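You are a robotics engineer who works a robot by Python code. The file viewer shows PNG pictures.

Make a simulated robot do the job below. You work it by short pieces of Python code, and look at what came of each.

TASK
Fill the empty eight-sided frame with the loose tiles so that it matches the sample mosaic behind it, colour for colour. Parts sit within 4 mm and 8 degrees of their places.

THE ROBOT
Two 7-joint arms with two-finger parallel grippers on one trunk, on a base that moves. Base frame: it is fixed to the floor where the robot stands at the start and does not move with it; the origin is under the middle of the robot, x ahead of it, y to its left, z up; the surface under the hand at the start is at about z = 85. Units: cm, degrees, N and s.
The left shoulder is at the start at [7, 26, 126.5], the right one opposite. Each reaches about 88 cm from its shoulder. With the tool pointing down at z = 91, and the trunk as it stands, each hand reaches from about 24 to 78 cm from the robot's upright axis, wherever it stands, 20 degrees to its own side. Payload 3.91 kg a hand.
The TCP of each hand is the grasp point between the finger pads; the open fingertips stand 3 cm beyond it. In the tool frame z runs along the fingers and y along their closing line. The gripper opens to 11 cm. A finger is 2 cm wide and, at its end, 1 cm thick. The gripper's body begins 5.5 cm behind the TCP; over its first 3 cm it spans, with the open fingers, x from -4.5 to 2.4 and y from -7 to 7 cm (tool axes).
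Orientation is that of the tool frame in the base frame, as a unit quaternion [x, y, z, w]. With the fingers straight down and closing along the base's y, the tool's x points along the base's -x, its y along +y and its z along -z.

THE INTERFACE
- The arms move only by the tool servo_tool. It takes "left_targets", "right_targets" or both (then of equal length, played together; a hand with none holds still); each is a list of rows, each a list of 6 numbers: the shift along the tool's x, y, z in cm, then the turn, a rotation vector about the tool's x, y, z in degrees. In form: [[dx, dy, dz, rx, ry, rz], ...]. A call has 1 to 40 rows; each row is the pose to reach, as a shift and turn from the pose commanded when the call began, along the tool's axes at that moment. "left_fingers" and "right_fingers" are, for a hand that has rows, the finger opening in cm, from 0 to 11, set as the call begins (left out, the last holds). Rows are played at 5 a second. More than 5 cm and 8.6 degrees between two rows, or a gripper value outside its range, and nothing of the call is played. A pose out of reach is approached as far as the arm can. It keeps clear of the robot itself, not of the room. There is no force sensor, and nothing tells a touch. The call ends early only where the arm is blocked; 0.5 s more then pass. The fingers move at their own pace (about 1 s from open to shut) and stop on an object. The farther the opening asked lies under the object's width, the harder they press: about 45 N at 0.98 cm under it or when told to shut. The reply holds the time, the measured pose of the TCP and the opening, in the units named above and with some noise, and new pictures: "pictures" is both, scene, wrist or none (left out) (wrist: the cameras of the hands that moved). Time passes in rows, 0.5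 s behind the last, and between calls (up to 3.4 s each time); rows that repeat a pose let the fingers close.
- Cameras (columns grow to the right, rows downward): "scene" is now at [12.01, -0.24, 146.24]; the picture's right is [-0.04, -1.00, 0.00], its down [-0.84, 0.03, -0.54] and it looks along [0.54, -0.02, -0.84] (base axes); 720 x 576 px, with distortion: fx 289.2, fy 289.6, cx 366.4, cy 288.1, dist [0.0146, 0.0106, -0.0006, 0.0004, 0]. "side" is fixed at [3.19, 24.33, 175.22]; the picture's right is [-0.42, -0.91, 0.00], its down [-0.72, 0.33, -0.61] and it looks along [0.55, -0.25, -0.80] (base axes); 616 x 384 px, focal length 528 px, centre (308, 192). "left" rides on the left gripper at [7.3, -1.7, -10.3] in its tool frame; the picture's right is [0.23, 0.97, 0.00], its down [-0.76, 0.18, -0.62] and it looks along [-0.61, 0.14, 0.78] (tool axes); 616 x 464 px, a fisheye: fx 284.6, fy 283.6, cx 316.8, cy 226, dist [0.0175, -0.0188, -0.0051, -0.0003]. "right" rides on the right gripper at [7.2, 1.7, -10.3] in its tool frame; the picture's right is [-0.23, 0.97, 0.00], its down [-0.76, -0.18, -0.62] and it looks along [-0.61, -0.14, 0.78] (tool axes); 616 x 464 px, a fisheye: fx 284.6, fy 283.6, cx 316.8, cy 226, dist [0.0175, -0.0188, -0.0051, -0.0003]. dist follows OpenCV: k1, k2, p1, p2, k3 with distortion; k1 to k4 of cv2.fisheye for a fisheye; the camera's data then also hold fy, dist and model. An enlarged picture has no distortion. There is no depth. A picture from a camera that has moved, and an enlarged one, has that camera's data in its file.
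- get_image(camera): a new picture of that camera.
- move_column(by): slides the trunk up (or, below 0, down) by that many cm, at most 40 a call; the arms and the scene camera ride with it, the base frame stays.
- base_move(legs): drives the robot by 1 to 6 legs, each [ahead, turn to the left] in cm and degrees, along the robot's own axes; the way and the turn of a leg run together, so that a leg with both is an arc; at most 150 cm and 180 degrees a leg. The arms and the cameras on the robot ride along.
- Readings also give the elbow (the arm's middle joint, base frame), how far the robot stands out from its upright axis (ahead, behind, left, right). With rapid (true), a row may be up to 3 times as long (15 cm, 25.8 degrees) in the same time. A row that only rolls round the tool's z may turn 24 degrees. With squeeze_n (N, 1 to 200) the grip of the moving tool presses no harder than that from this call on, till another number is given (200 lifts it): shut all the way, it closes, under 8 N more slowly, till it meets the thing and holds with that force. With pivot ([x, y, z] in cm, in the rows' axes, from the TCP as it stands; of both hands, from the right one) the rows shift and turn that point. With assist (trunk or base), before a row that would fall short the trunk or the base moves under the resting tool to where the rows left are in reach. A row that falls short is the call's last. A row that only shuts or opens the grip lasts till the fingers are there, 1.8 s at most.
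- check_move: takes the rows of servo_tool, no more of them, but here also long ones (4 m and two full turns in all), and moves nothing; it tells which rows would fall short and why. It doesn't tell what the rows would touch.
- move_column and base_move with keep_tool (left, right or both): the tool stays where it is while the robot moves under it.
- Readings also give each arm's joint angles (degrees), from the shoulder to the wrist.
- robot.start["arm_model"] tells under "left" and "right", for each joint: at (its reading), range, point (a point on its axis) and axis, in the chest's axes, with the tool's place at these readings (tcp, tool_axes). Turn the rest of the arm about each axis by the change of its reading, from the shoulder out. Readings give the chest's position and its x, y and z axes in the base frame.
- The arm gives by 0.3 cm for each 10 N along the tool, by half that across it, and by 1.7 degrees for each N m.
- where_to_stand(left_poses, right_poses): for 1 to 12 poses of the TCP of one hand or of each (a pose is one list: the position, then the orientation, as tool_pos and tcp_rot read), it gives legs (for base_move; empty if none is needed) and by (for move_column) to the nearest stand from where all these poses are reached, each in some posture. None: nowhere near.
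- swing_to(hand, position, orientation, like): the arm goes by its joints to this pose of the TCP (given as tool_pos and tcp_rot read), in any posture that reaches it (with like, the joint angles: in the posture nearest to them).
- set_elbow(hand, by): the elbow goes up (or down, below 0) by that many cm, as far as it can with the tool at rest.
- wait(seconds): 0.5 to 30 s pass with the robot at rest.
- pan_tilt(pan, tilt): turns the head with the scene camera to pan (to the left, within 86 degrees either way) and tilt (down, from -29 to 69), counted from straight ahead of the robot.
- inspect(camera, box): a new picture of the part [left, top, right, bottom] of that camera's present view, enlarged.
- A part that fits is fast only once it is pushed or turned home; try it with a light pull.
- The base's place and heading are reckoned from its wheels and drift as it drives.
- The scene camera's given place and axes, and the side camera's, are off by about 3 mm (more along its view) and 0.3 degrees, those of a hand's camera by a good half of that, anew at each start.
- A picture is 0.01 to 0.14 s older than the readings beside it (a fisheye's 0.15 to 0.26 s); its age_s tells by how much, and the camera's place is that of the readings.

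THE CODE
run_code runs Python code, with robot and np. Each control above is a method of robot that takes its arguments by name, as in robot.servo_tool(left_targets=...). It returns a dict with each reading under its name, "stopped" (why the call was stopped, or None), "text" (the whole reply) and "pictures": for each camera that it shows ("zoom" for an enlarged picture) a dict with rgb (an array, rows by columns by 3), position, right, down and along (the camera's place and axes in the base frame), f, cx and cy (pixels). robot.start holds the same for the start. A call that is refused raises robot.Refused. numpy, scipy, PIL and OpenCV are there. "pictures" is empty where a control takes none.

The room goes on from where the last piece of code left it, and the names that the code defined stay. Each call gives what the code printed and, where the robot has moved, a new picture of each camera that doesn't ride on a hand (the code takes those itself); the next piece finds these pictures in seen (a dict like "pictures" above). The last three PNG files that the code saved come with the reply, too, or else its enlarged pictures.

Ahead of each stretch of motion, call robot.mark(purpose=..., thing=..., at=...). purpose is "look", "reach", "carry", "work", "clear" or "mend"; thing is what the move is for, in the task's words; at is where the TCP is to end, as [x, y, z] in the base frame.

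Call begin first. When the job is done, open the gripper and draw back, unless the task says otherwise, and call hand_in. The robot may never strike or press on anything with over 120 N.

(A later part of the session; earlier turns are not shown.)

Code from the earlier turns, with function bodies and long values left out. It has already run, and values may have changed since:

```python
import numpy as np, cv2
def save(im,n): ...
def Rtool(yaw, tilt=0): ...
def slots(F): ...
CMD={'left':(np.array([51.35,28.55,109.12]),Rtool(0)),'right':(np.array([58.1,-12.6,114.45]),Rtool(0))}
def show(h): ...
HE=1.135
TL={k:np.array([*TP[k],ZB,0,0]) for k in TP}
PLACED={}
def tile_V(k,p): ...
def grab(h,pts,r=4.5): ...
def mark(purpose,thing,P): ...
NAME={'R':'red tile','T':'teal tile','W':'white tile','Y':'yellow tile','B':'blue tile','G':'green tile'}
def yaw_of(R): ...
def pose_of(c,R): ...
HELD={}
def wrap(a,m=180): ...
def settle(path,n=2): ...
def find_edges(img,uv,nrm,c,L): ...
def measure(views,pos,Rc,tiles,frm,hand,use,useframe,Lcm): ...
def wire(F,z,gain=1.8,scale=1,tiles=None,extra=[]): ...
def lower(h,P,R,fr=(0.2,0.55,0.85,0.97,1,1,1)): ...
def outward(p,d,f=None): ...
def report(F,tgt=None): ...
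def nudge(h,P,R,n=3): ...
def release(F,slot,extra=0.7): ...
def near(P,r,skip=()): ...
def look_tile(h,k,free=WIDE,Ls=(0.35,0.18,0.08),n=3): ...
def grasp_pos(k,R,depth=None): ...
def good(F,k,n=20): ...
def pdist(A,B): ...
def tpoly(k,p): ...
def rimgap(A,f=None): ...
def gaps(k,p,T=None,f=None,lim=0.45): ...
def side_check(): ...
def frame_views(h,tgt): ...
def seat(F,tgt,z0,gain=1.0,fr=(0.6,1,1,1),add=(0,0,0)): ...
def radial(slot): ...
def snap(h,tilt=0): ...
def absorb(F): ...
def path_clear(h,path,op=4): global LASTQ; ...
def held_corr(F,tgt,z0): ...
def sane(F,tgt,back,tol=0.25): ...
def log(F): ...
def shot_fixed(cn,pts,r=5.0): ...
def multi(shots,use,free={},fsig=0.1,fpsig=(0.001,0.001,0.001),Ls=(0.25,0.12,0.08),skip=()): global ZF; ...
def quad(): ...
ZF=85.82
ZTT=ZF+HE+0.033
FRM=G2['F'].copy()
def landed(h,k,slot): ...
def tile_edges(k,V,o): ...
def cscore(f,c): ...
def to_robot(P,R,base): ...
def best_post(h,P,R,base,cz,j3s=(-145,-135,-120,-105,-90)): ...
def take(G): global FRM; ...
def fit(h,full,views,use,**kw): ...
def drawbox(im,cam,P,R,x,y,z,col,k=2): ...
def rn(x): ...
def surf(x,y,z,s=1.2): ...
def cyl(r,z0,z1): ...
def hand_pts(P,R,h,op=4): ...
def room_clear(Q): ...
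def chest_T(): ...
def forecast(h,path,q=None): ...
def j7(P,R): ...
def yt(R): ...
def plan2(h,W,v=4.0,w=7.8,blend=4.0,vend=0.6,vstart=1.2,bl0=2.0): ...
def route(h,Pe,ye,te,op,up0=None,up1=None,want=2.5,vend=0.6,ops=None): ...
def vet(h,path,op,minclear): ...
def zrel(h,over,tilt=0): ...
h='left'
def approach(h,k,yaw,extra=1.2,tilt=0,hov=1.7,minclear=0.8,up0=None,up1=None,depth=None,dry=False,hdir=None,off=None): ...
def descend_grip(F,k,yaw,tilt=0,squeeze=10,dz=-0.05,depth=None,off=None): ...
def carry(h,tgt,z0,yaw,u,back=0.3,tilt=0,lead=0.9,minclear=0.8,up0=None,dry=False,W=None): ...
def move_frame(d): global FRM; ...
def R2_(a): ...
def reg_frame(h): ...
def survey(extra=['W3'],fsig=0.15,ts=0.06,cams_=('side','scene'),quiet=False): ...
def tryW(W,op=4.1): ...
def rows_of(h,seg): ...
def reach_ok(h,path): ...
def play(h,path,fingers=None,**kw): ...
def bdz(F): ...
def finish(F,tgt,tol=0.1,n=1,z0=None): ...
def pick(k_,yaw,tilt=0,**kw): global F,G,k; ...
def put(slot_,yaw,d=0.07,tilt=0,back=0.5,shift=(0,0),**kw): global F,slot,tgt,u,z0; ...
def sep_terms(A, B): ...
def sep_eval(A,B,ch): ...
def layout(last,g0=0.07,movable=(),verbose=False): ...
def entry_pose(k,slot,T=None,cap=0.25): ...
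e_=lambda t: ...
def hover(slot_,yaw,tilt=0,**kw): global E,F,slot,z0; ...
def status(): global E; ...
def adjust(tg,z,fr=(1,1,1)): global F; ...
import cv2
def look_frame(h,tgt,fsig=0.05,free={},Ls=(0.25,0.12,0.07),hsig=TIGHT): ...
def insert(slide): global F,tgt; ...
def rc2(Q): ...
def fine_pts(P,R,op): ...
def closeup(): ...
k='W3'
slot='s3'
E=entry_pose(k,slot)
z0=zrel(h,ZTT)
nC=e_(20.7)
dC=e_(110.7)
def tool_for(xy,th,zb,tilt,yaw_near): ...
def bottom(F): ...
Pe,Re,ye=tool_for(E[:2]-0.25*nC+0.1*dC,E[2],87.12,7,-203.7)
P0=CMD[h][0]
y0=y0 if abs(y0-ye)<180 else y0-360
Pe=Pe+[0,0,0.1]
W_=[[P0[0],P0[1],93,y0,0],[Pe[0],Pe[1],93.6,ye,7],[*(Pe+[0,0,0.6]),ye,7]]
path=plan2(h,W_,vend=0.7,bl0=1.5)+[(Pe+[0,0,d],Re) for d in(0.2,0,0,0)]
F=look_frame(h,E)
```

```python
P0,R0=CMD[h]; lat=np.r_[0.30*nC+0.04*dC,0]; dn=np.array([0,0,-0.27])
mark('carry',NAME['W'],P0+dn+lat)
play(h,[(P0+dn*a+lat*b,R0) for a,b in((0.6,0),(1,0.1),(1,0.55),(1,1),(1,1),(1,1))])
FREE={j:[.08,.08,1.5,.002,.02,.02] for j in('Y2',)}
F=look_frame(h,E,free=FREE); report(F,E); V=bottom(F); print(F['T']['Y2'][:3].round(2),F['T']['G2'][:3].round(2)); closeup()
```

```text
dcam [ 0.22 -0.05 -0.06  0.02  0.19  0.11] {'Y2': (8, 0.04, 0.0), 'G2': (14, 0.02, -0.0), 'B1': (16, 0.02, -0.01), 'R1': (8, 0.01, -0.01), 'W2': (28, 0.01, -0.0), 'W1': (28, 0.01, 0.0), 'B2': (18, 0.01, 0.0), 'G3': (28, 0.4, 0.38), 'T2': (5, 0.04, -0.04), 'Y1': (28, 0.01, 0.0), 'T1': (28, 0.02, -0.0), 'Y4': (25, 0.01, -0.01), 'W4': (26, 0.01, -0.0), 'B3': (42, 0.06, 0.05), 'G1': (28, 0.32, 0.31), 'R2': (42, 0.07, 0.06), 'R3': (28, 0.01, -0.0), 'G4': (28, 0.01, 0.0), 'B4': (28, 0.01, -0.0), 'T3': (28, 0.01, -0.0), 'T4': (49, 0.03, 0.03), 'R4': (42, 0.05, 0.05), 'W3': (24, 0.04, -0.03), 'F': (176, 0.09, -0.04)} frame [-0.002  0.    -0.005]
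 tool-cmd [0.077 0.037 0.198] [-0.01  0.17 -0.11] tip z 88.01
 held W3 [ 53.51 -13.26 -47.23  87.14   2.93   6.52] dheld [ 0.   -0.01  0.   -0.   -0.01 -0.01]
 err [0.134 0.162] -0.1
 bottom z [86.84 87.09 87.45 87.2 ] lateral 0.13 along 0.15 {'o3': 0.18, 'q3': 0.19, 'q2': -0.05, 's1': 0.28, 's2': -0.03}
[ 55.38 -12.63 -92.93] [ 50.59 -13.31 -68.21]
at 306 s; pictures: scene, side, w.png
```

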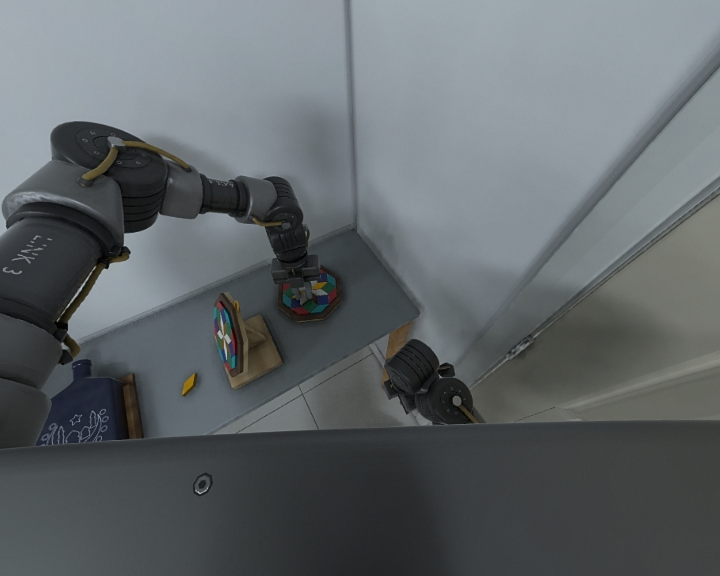

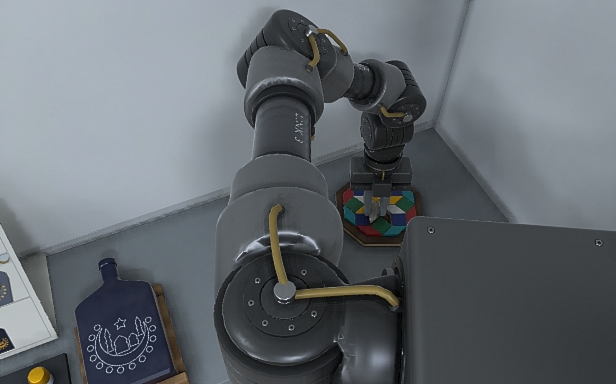

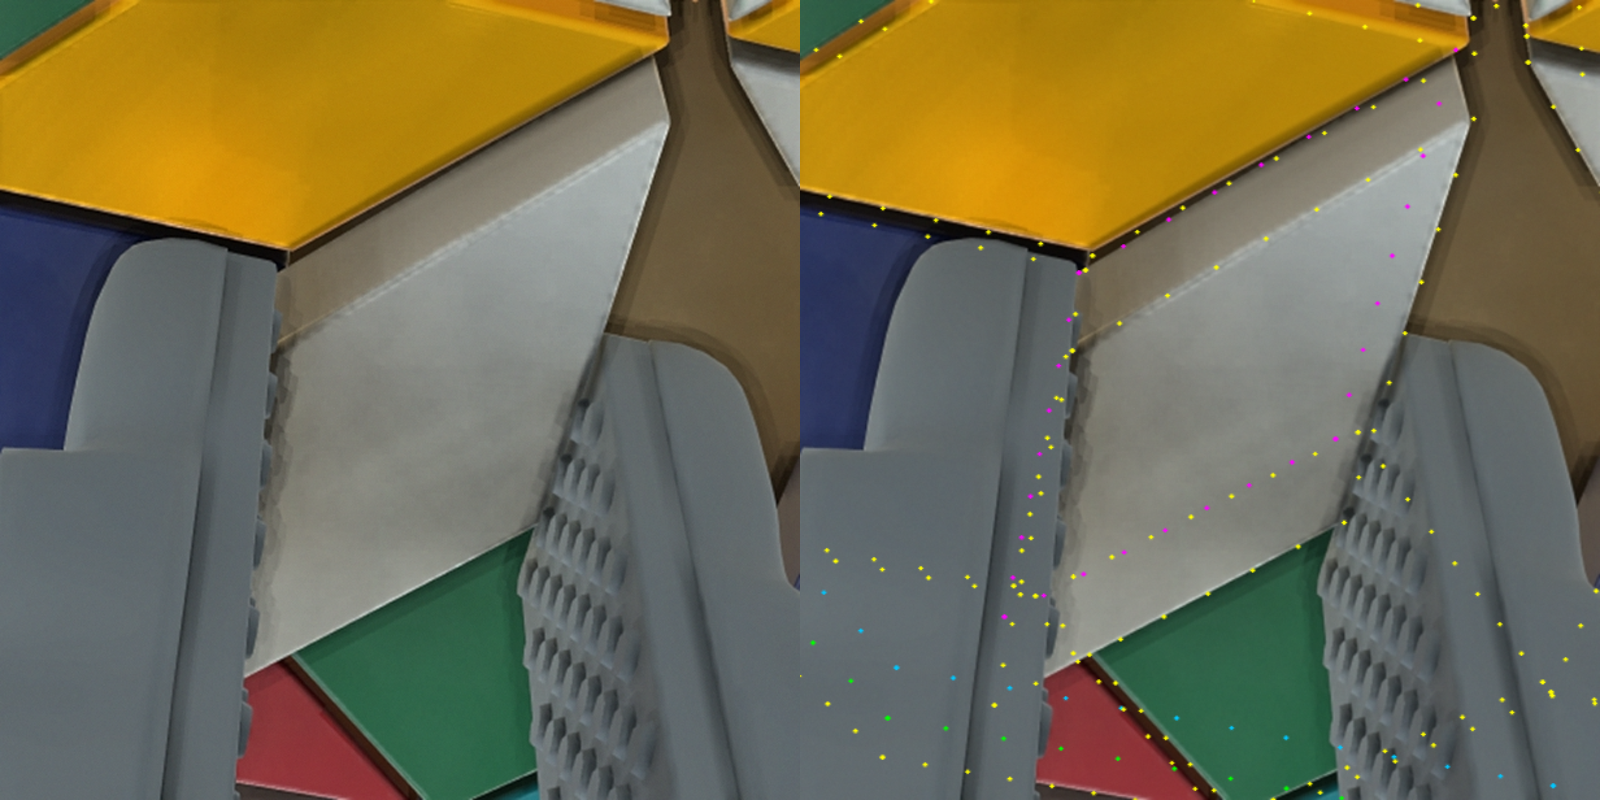

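```python
TL['Y2'][:3]+=[0.08,0.06,0.6]
FREE={j:[.06,.06,1.2,.002,.02,.02] for j in('Y2','W1','G3')}
F=look_frame(h,E,free=FREE,Ls=(0.15,0.1,0.06)); report(F,E); V=bottom(F)
for j in FREE: print(j,F['T'][j][:3].round(2),F['sd'][j][:3].round(2),gaps(j,F['T'][j],F['T'],lim=0.3))
for m,r in zip(F['M'],F['res']):
    if m['k']=='Y2': print(m['a'],m['b'],len(r),np.round(np.median(r)*10,2))
E2=entry_pose(k,slot,F['T']); print(E2.round(2),gaps(k,E2,F['T']),(E2[:2]-E[:2])@nC,(E2[:2]-E[:2])@dC)
full,vs=grab(h,[np.r_[55.0,-13.0,87]],r=4.0)
save(np.hstack([cv2.resize(np.clip(vs[0]['rgb']*1.5,0,255).astype(np.uint8),(900,900),interpolation=cv2.INTER_CUBIC),cv2.resize(wire(F,vs[0],gain=1.5,extra=[tile_V(k,F['T'][k])[4:]]),(900,900))]),'w')
```

```text
dcam [ 0.22 -0.05 -0.06  0.    0.19  0.1 ] {'Y2': (12, 0.04, 0.01), 'G2': (14, 0.02, 0.0), 'B1': (16, 0.02, -0.01), 'R1': (8, 0.01, -0.0), 'W2': (28, 0.01, -0.0), 'W1': (28, 0.01, 0.0), 'B2': (18, 0.01, 0.0), 'G3': (28, 0.02, 0.01), 'T2': (5, 0.04, -0.04), 'Y1': (28, 0.01, -0.0), 'T1': (28, 0.02, -0.0), 'Y4': (26, 0.01, -0.01), 'W4': (26, 0.01, -0.0), 'B3': (42, 0.06, 0.05), 'G1': (28, 0.35, 0.34), 'R2': (42, 0.07, 0.06), 'R3': (28, 0.01, -0.0), 'G4': (28, 0.02, 0.0), 'B4': (28, 0.01, -0.0), 'T3': (28, 0.01, -0.0), 'T4': (49, 0.02, 0.02), 'R4': (42, 0.06, 0.04), 'W3': (25, 0.04, -0.03), 'F': (176, 0.08, -0.04)} frame [-0.001  0.    -0.004]
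 tool-cmd [0.077 0.04  0.197] [-0.03  0.16 -0.12] tip z 88.01
 held W3 [ 53.51 -13.26 -47.25  87.14   2.91   6.52] dheld [ 0.   -0.01  0.   -0.   -0.   -0.01]
 err [0.134 0.164] -0.11
 bottom z [86.84 87.09 87.45 87.2 ] lateral 0.13 along 0.16 {'o3': 0.18, 'q3': 0.19, 'q2': -0.05, 's1': 0.28, 's2': 0.02}
Y2 [ 55.41 -12.59 -92.67] [0.02 0.04 0.8 ] {'o2': 0.17, 'q2': 0.13, 'q1': 0.06, 's6': 0.17, 's1': 0.17, 's5': 0.28}
W1 [ 57.43 -13.49  42.99] [0.02 0.02 0.36] {'o1': 0.13, 'q0': -0.03, 'q1': 0.26, 's6': 0.28, 's0': 0.16, 's2': 0.17, 's5': 0.21}
G3 [ 57.4  -10.58  20.58] [0.01 0.01 0.4 ] {'o1': 0.01, 'o2': -0.02, 'q0': 0.25, 'q2': 0.16, 's1': 0.26, 's2': 0.06, 'rim1': -0.06}
2 3 8 -0.0
3 0 4 0.06
[ 53.42 -13.44 132.87] {'s7': 0.16, 'o3': 0.22, 'q3': 0.1, 'q2': 0.15, 's6': 0.19, 's0': 0.26, 's1': 0.26, 's2': 0.1, 's5': 0.25} 0.03759356282222332 -0.031136556477089357
at 306 s; pictures: w.png
```

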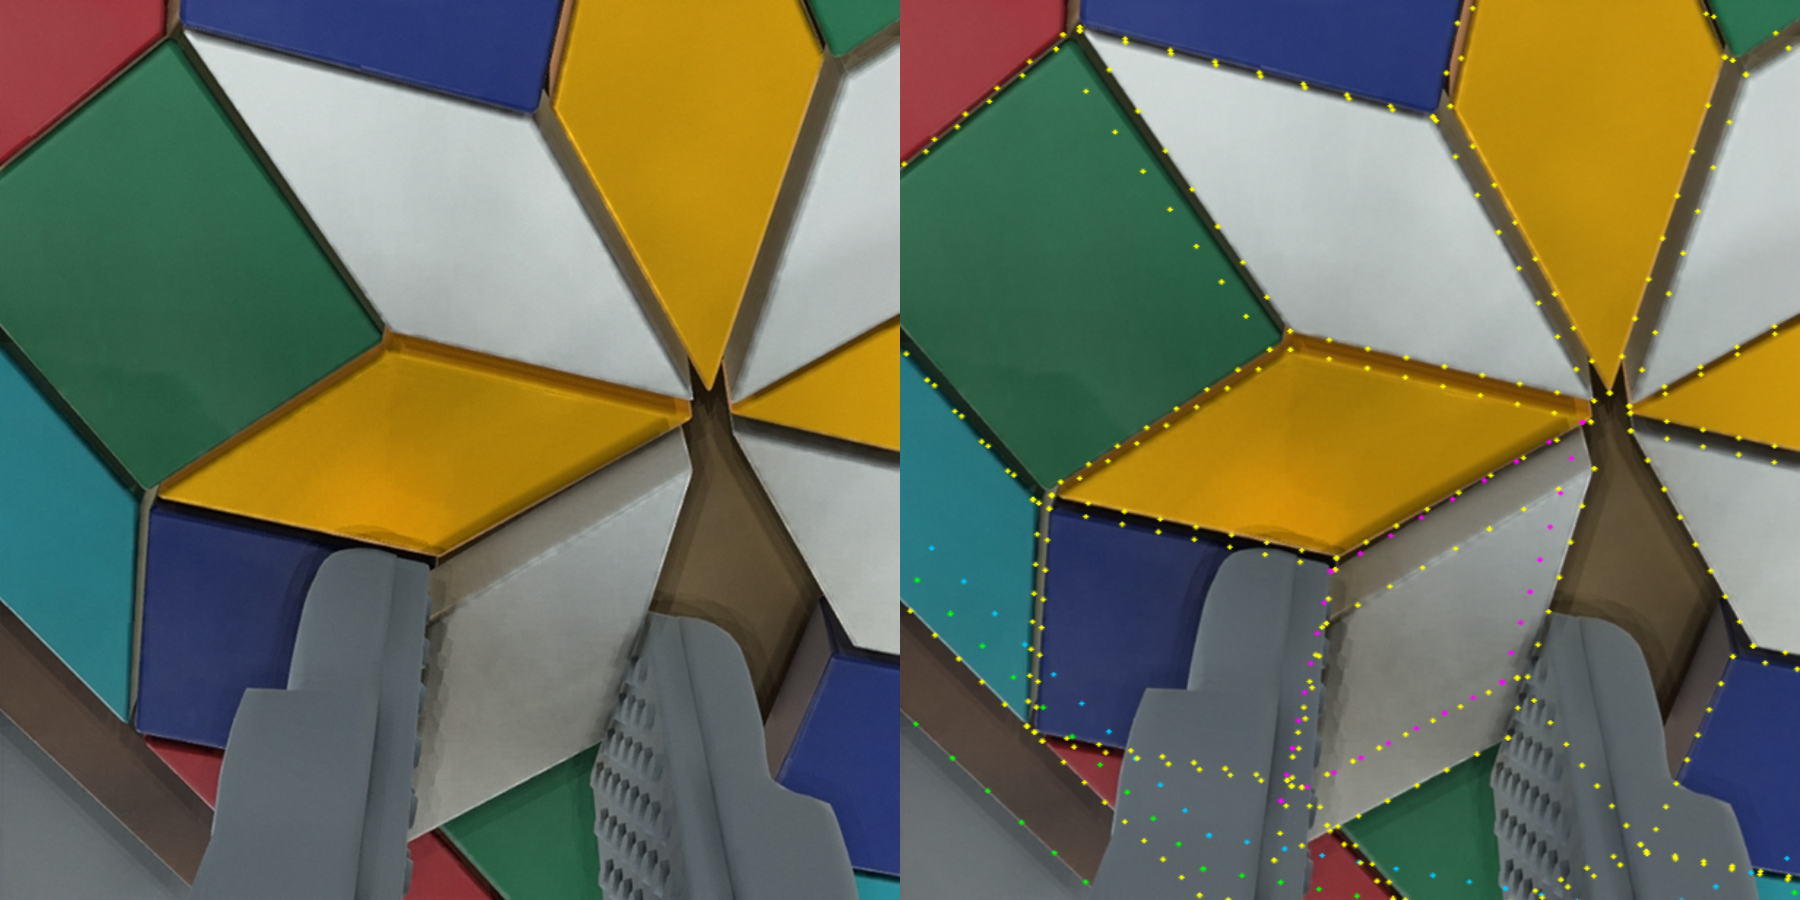

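```python
TL['Y2'][:3]=F['T']['Y2'][:3]
P0,R0=CMD[h]; st_=np.r_[-0.04*nC-0.24*dC,-0.04]
play(h,[(P0+st_*a,R0) for a in(0.7,1,1,1)])
F=look_frame(h,E); report(F,E); V=bottom(F); closeup()
```

```text
dcam [ 0.3  -0.05 -0.19  0.05  0.11  0.05] {'Y2': (9, 0.08, -0.0), 'G2': (15, 0.01, 0.0), 'B1': (17, 0.02, -0.01), 'R1': (8, 0.01, -0.01), 'W2': (28, 0.01, -0.0), 'W1': (28, 0.0, 0.0), 'B2': (16, 0.0, 0.0), 'G3': (28, 0.39, 0.38), 'T2': (5, 0.01, -0.01), 'Y1': (28, 0.01, 0.0), 'T1': (28, 0.02, -0.0), 'Y4': (25, 0.01, -0.01), 'W4': (26, 0.01, -0.0), 'B3': (42, 0.07, 0.07), 'G1': (42, 0.07, 0.01), 'R2': (42, 0.07, 0.05), 'R3': (28, 0.01, -0.0), 'G4': (42, 0.03, 0.02), 'B4': (28, 0.02, -0.0), 'T3': (28, 0.01, -0.0), 'T4': (51, 0.02, 0.02), 'R4': (42, 0.04, 0.03), 'W3': (19, 0.05, -0.04), 'F': (177, 0.09, -0.02)} frame [-0.002  0.    -0.002]
 tool-cmd [ 0.14  -0.022  0.133] [-0.01  0.25 -0.09] tip z 87.91
 held W3 [ 53.61 -13.56 -47.22  87.04   2.93   6.61] dheld [ 0.   -0.01  0.   -0.01 -0.01 -0.02]
 err [ 0.239 -0.136] -0.08
 bottom z [86.73 86.99 87.35 87.1 ] lateral 0.12 along -0.16 {'s7': 0.12, 'q3': 0.19, 'q2': 0.18, 's6': 0.15, 's0': 0.19, 's1': 0.19, 's2': 0.03, 's5': 0.22}
at 307 s; pictures: scene, side, w.png
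```

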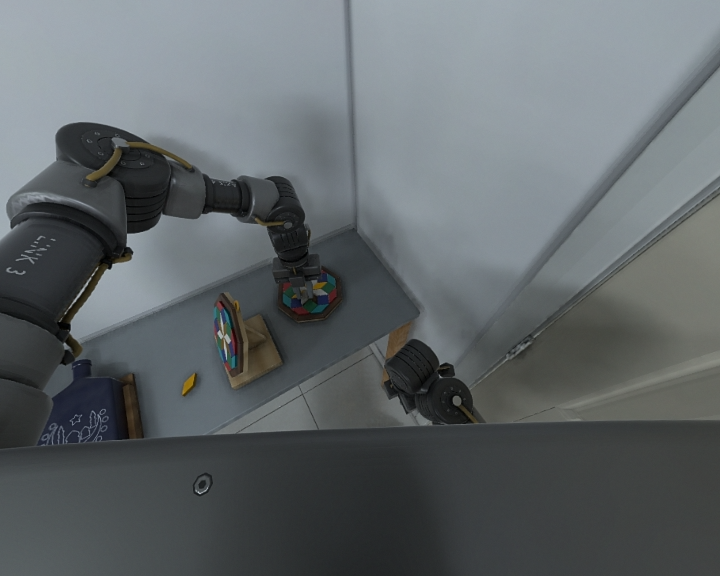

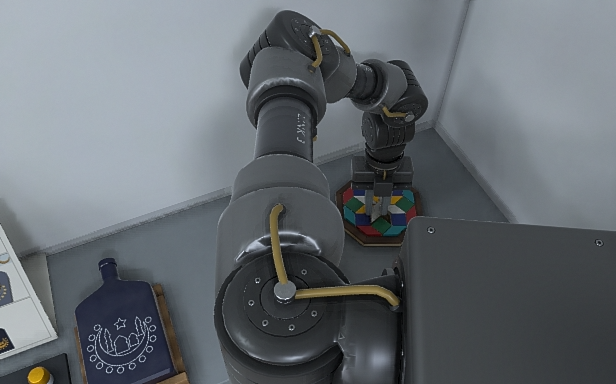

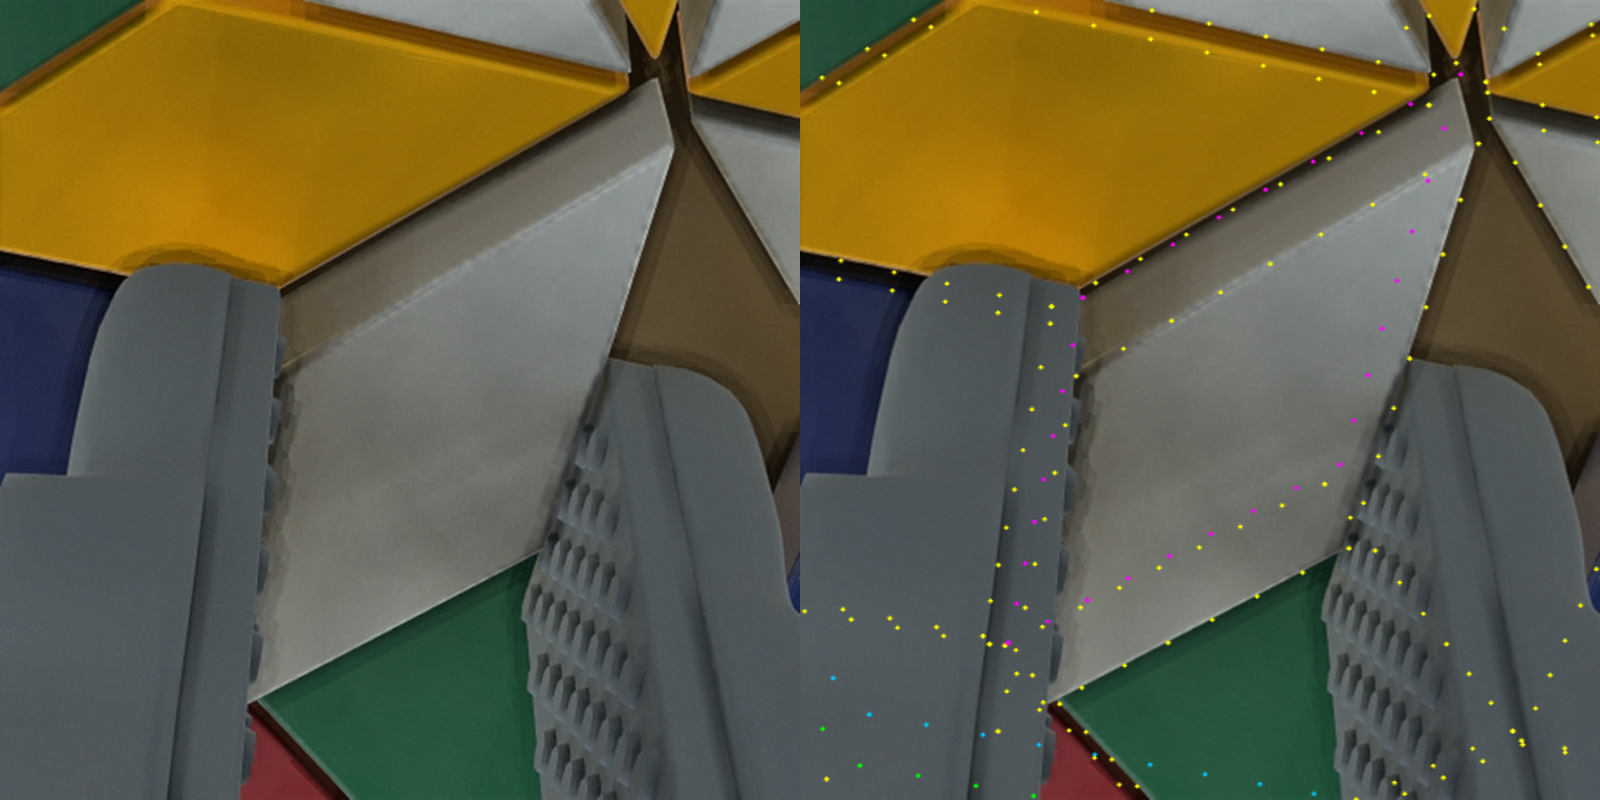

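```python
b0=V[:,:2].mean(0); zb0=V[:,2].mean(); Pn,Rn,_=tool_for(b0,E[2],zb0,7,-203.7); offs=CMD[h][0]-Pn; print(offs.round(2),np.degrees((Rn*CMD[h][1].inv()).magnitude()))
rows=[]
for lat_,al,zb,tl in((0.10,-0.14,86.88,6.7),(0.09,-0.12,86.66,5.2),(0.08,-0.08,86.46,3),(0.07,0.04,86.32,1),(0.06,0.16,z0+0.02,0)):
    P_,R_,_=tool_for(E[:2]+lat_*nC+al*dC,E[2],zb,tl,-203.7); rows.append((P_+offs,R_))
rows=settle(rows,2); print(z0,[p.round(2).tolist() for p,_ in rows]); mark('carry',NAME['W'],rows[-1][0]); play(h,rows); show(h)
F=look_frame(h,E); report(F,E); V=bottom(F); closeup()
```

```text
[-0.13  0.02 -0.13] 0.0
86.22374635488723 [[53.76, -13.64, 90.61], [53.65, -13.58, 90.4], [53.49, -13.48, 90.21], [53.32, -13.32, 90.07], [53.21, -13.18, 90.0], [53.21, -13.18, 90.0], [53.21, -13.18, 90.0]]
t 308.0 left [ 53.22 -13.17  90.13] err [0.01 0.01 0.13] [-0.06  0.25  0.04] open 1.98 q [84.9, 12.8, -124.3, 83.1, -54.2, -0.7, -13.6] elbow [54.11, 5.97, 130.42] chest [0.02, 0.06, 135.63] out [62.7, 28.4, 39.9, 34.0]
dcam [ 0.3  -0.04  0.09  0.05  0.13  0.1 ] {'Y2': (22, 0.06, -0.04), 'G2': (14, 0.17, 0.15), 'B1': (17, 0.01, -0.0), 'R1': (9, 0.0, -0.0), 'W2': (42, 0.04, 0.03), 'W1': (28, 0.02, 0.01), 'B2': (18, 0.03, 0.02), 'G3': (28, 0.46, 0.45), 'T2': (6, 0.04, -0.04), 'Y1': (28, 0.0, -0.0), 'T1': (28, 0.02, 0.0), 'Y4': (41, 0.1, 0.06), 'W4': (27, 0.01, -0.0), 'B3': (56, 0.14, 0.14), 'G1': (28, 0.33, 0.32), 'R2': (28, 0.04, 0.0), 'R3': (28, 0.01, 0.0), 'G4': (28, 0.01, 0.0), 'B4': (42, 0.06, 0.06), 'T3': (28, 0.01, 0.0), 'T4': (23, 0.03, 0.0), 'R4': (28, 0.03, 0.0), 'W3': (18, 0.06, -0.06), 'F': (175, 0.08, -0.04)} frame [-0.002  0.    -0.002]
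 tool-cmd [ 0.043 -0.092  0.298] [-0.09  0.61 -0.06] tip z 87.30
 held W3 [ 53.26 -13.32 -47.19  86.41  -0.1    0.62] dheld [ 0.   -0.01  0.   -0.01 -0.   -0.01]
 err [-0.115  0.096] -0.05
 bottom z [86.39 86.4  86.42 86.42] lateral -0.08 along 0.13 {'s7': 0.18, 'o3': 0.06, 'q3': -0.02, 'q2': 0.12, 's2': 0.26, 's5': 0.33}
at 308 s; pictures: scene, side, w.png
```

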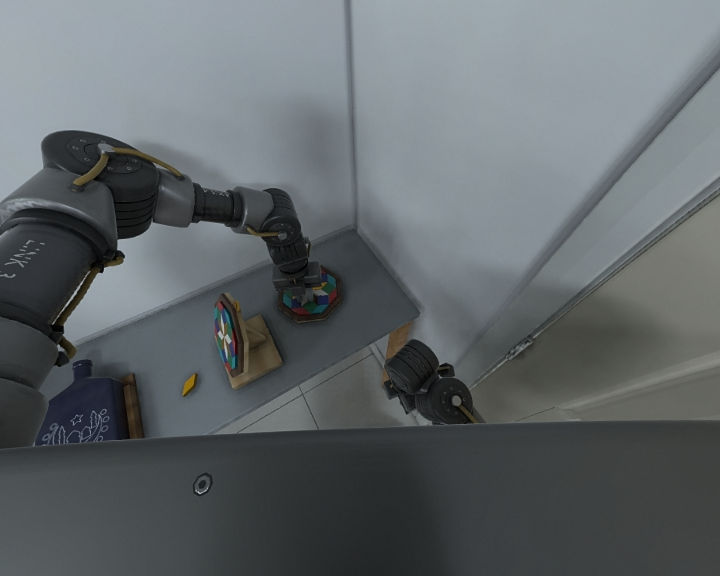

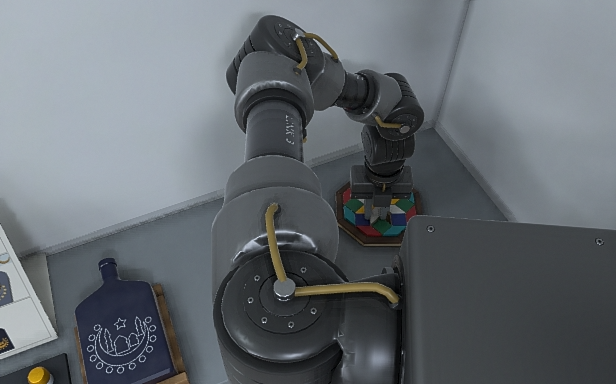

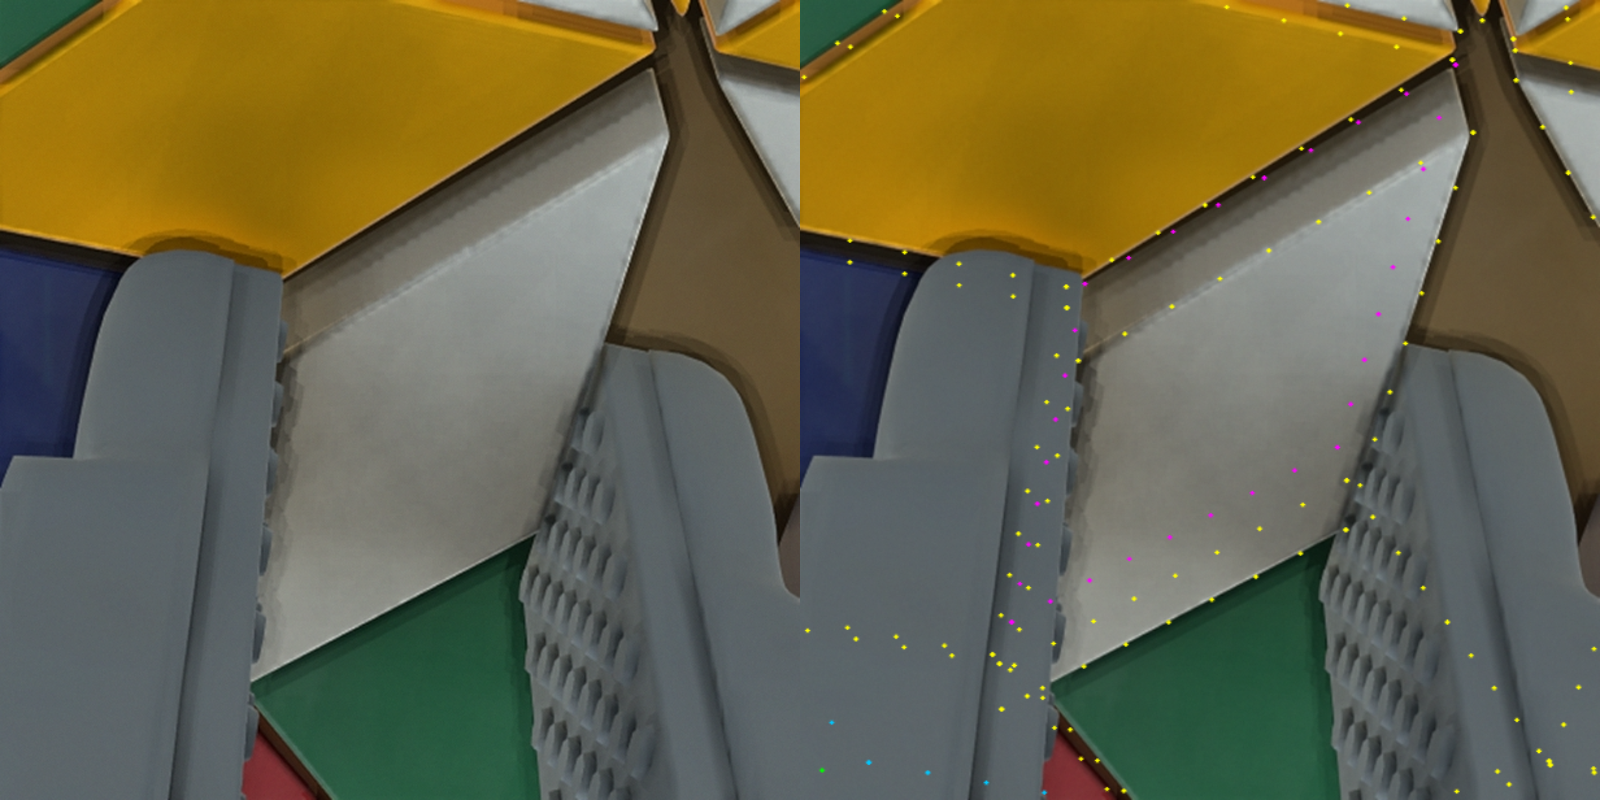

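```python
PLACED['s3']=k
for d in (0,0.1,0.18):
    T=dict(F['T']); T[k]=np.r_[F['T'][k][:2]+d*e_(45),F['T'][k][2],ZF,0,0]
    e4=entry_pose('Y3','s4',T); print(d,e4.round(2),gaps('Y3',e4,T,lim=0.3),gaps(k,T[k],T,lim=0.3))
del PLACED['s3']
print({j:F['T'][j][:3].round(2) for j in('G2','B2','W2','Y2','B1')})
```

```text
0 [ 52.57 -15.34 178.12] {'s7': 0.23, 'o4': 0.27, 'q4': 0.07, 'q3': 0.1, 's6': 0.21, 's0': 0.12, 's1': 0.22, 's2': 0.21, 's5': 0.13, 's3': 0.07} {'s7': 0.19, 'o3': 0.06, 'q3': -0.01, 'q2': 0.12, 's2': 0.25}
0.1 [ 52.61 -15.33 178.38] {'s7': 0.24, 'q4': 0.11, 'q3': 0.11, 's6': 0.22, 's0': 0.14, 's1': 0.17, 's2': 0.17, 's5': 0.14, 's3': 0.12} {'s7': 0.28, 'o3': 0.07, 'q3': 0.08, 'q2': 0.02, 's2': 0.16}
0.18 [ 52.63 -15.32 178.48] {'s7': 0.25, 'q4': 0.12, 'q3': 0.12, 's6': 0.22, 's0': 0.14, 's1': 0.15, 's2': 0.15, 's5': 0.14, 's3': 0.18} {'o3': 0.09, 'q3': 0.15, 'q2': -0.05, 's2': 0.09}
{'G2': array([ 50.59, -13.31, -68.28]), 'B2': array([ 50.41, -17.18, -23.69]), 'W2': array([  53.18,  -17.45, -136.34]), 'Y2': array([ 55.43, -12.58, -92.35]), 'B1': array([ 53.46, -10.57, -24.73])}
at 308 s; pictures: none, as the robot has not moved
```

```python
P0,R0=CMD[h]; st_=np.r_[0.17*e_(45),-0.10]
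play(h,[(P0+st_*a,R0) for a in(0.7,1,1,1)])
F=look_frame(h,E,free={'B1':[.05,.05,.8,.002,.02,.02],'G2':[.05,.05,.8,.002,.02,.02]}); report(F,E); V=bottom(F); print({j:F['T'][j][:3].round(2) for j in('G2','B2','W2','Y2','B1')}); closeup()
```

```text
dcam [ 0.35 -0.09 -0.11  0.03  0.15  0.09] {'Y2': (22, 0.11, -0.07), 'G2': (15, 0.14, 0.07), 'B1': (17, 0.05, 0.02), 'R1': (8, 0.05, 0.05), 'W2': (42, 0.03, 0.03), 'W1': (28, 0.03, 0.01), 'B2': (18, 0.02, 0.01), 'G3': (28, 0.53, 0.53), 'T2': (6, 0.04, -0.04), 'Y1': (28, 0.0, 0.0), 'T1': (28, 0.01, -0.0), 'Y4': (41, 0.13, 0.13), 'W4': (27, 0.01, -0.0), 'B3': (56, 0.07, 0.06), 'G1': (28, 0.14, 0.13), 'R2': (42, 0.07, 0.06), 'R3': (28, 0.01, -0.0), 'G4': (28, 0.01, 0.01), 'B4': (42, 0.07, 0.07), 'T3': (28, 0.01, 0.0), 'T4': (38, 0.06, 0.06), 'R4': (28, 0.03, 0.01), 'W3': (18, 0.05, -0.05), 'F': (175, 0.07, -0.04)} frame [-0.002  0.    -0.003]
 tool-cmd [ 0.006 -0.104  0.337] [-0.14  0.65 -0.13] tip z 87.23
 held W3 [ 53.34 -13.22 -47.25  86.35  -0.15   0.65] dheld [ 0.   -0.01  0.   -0.01 -0.01 -0.01]
 err [-0.035  0.202] -0.11
 bottom z [86.33 86.34 86.36 86.36] lateral 0.03 along 0.20 {'s7': 0.31, 'o3': 0.07, 'q3': 0.12, 'q2': 0.06, 's6': 0.34, 's2': 0.14}
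{'G2': array([ 50.58, -13.32, -68.85]), 'B2': array([ 50.41, -17.18, -23.66]), 'W2': array([  53.19,  -17.45, -136.39]), 'Y2': array([ 55.43, -12.58, -92.38]), 'B1': array([ 53.52, -10.51, -24.55])}
at 309 s; pictures: scene, side, w.png
```

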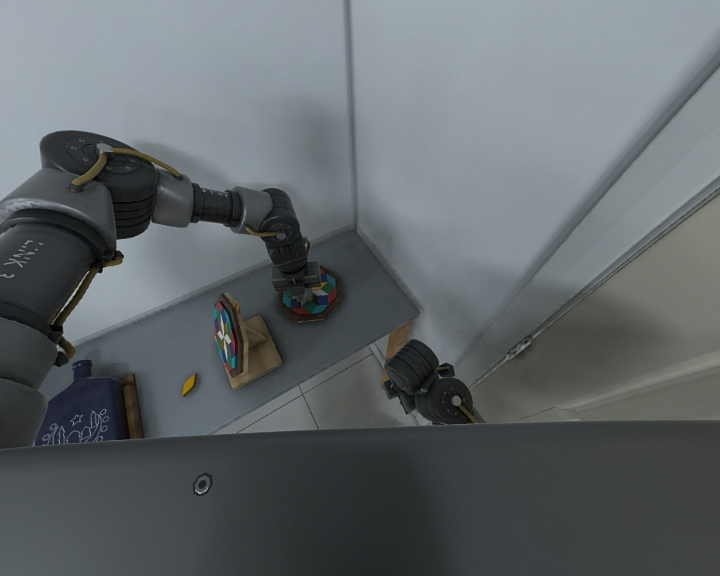

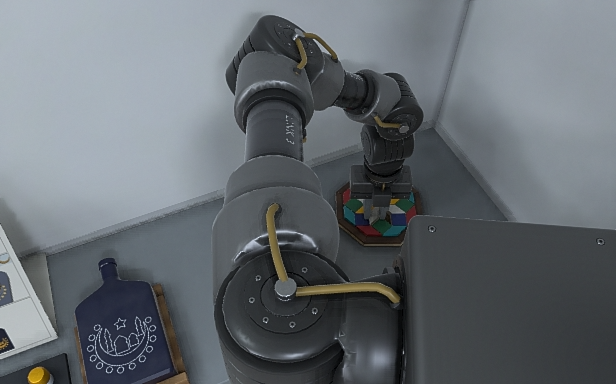

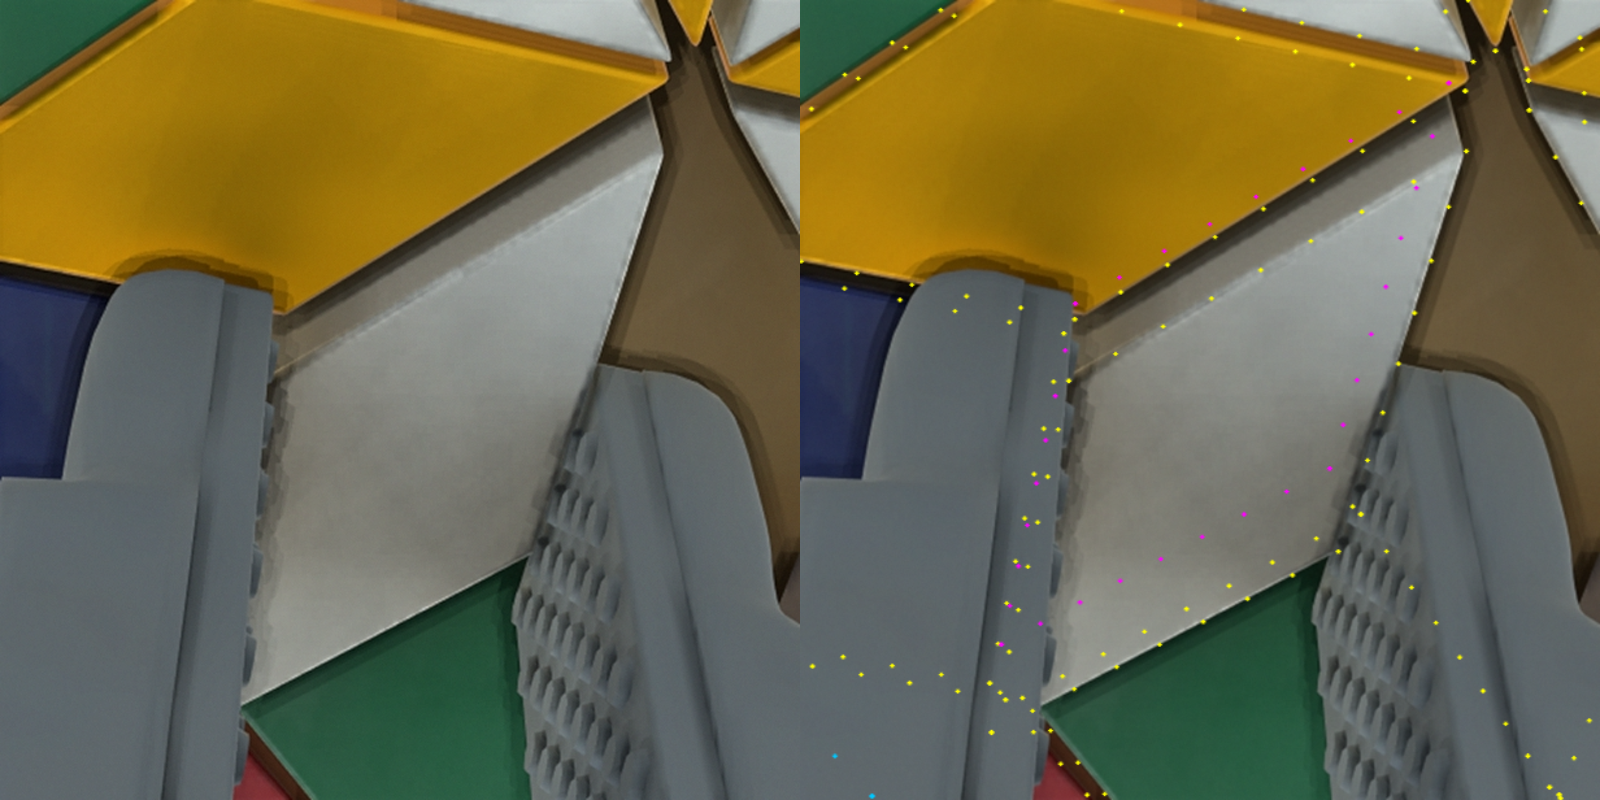

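```python
absorb(F); release(F,slot); F=landed(h,k,slot)
save(wire(F,F['views'][0]),'landed')
for y in (-203,-68):
    try: approach(h,'Y3',y,dry=True)
    except AssertionError as e: print('FAIL',str(e)[:300])
```

```text
landed W3 [ 0.04 -0.    0.17] (28, 0.01, -0.0) vs slot [0.   0.19] {'s7': 0.34, 'o3': 0.12, 'q3': 0.18, 'q2': 0.06, 's6': 0.37, 's0': 0.37, 's1': 0.33, 's2': 0.12, 's5': 0.44}
[[53.0, -13.0, 97.0, -205.0, 0.0], [56.0, 4.0, 112.0, -204.0, 0.0], [47.0, 20.0, 93.0, -203.0, 0.0], [47.0, 20.0, 90.0, -203.0, 0.0]]
21 rows {'back': 8.0, 'right': 21.7, 'sample': 2.7, 'flask': 7.3, 'card': 26.4, 'elbow': 40.1, 'j5': 13.5, 'fore': 12.7} q [  85.   62. -134.  122.  -47.  -26.  -32.]
[[53.0, -13.0, 93.0, -205.0, 0.0], [64.0, 4.0, 108.0, -139.0, 0.0], [47.0, 20.0, 93.0, -68.0, 0.0], [47.0, 20.0, 90.0, -68.0, 0.0]]
25 rows {'back': 3.2, 'right': 21.8, 'sample': 3.3, 'flask': 8.4, 'card': 26.7, 'elbow': 40.2, 'j5': 6.1, 'fore': 12.8} q [  77.   65. -122.  122.  -54.  -27.  102.]
at 310 s; pictures: scene, side, landed.png
```

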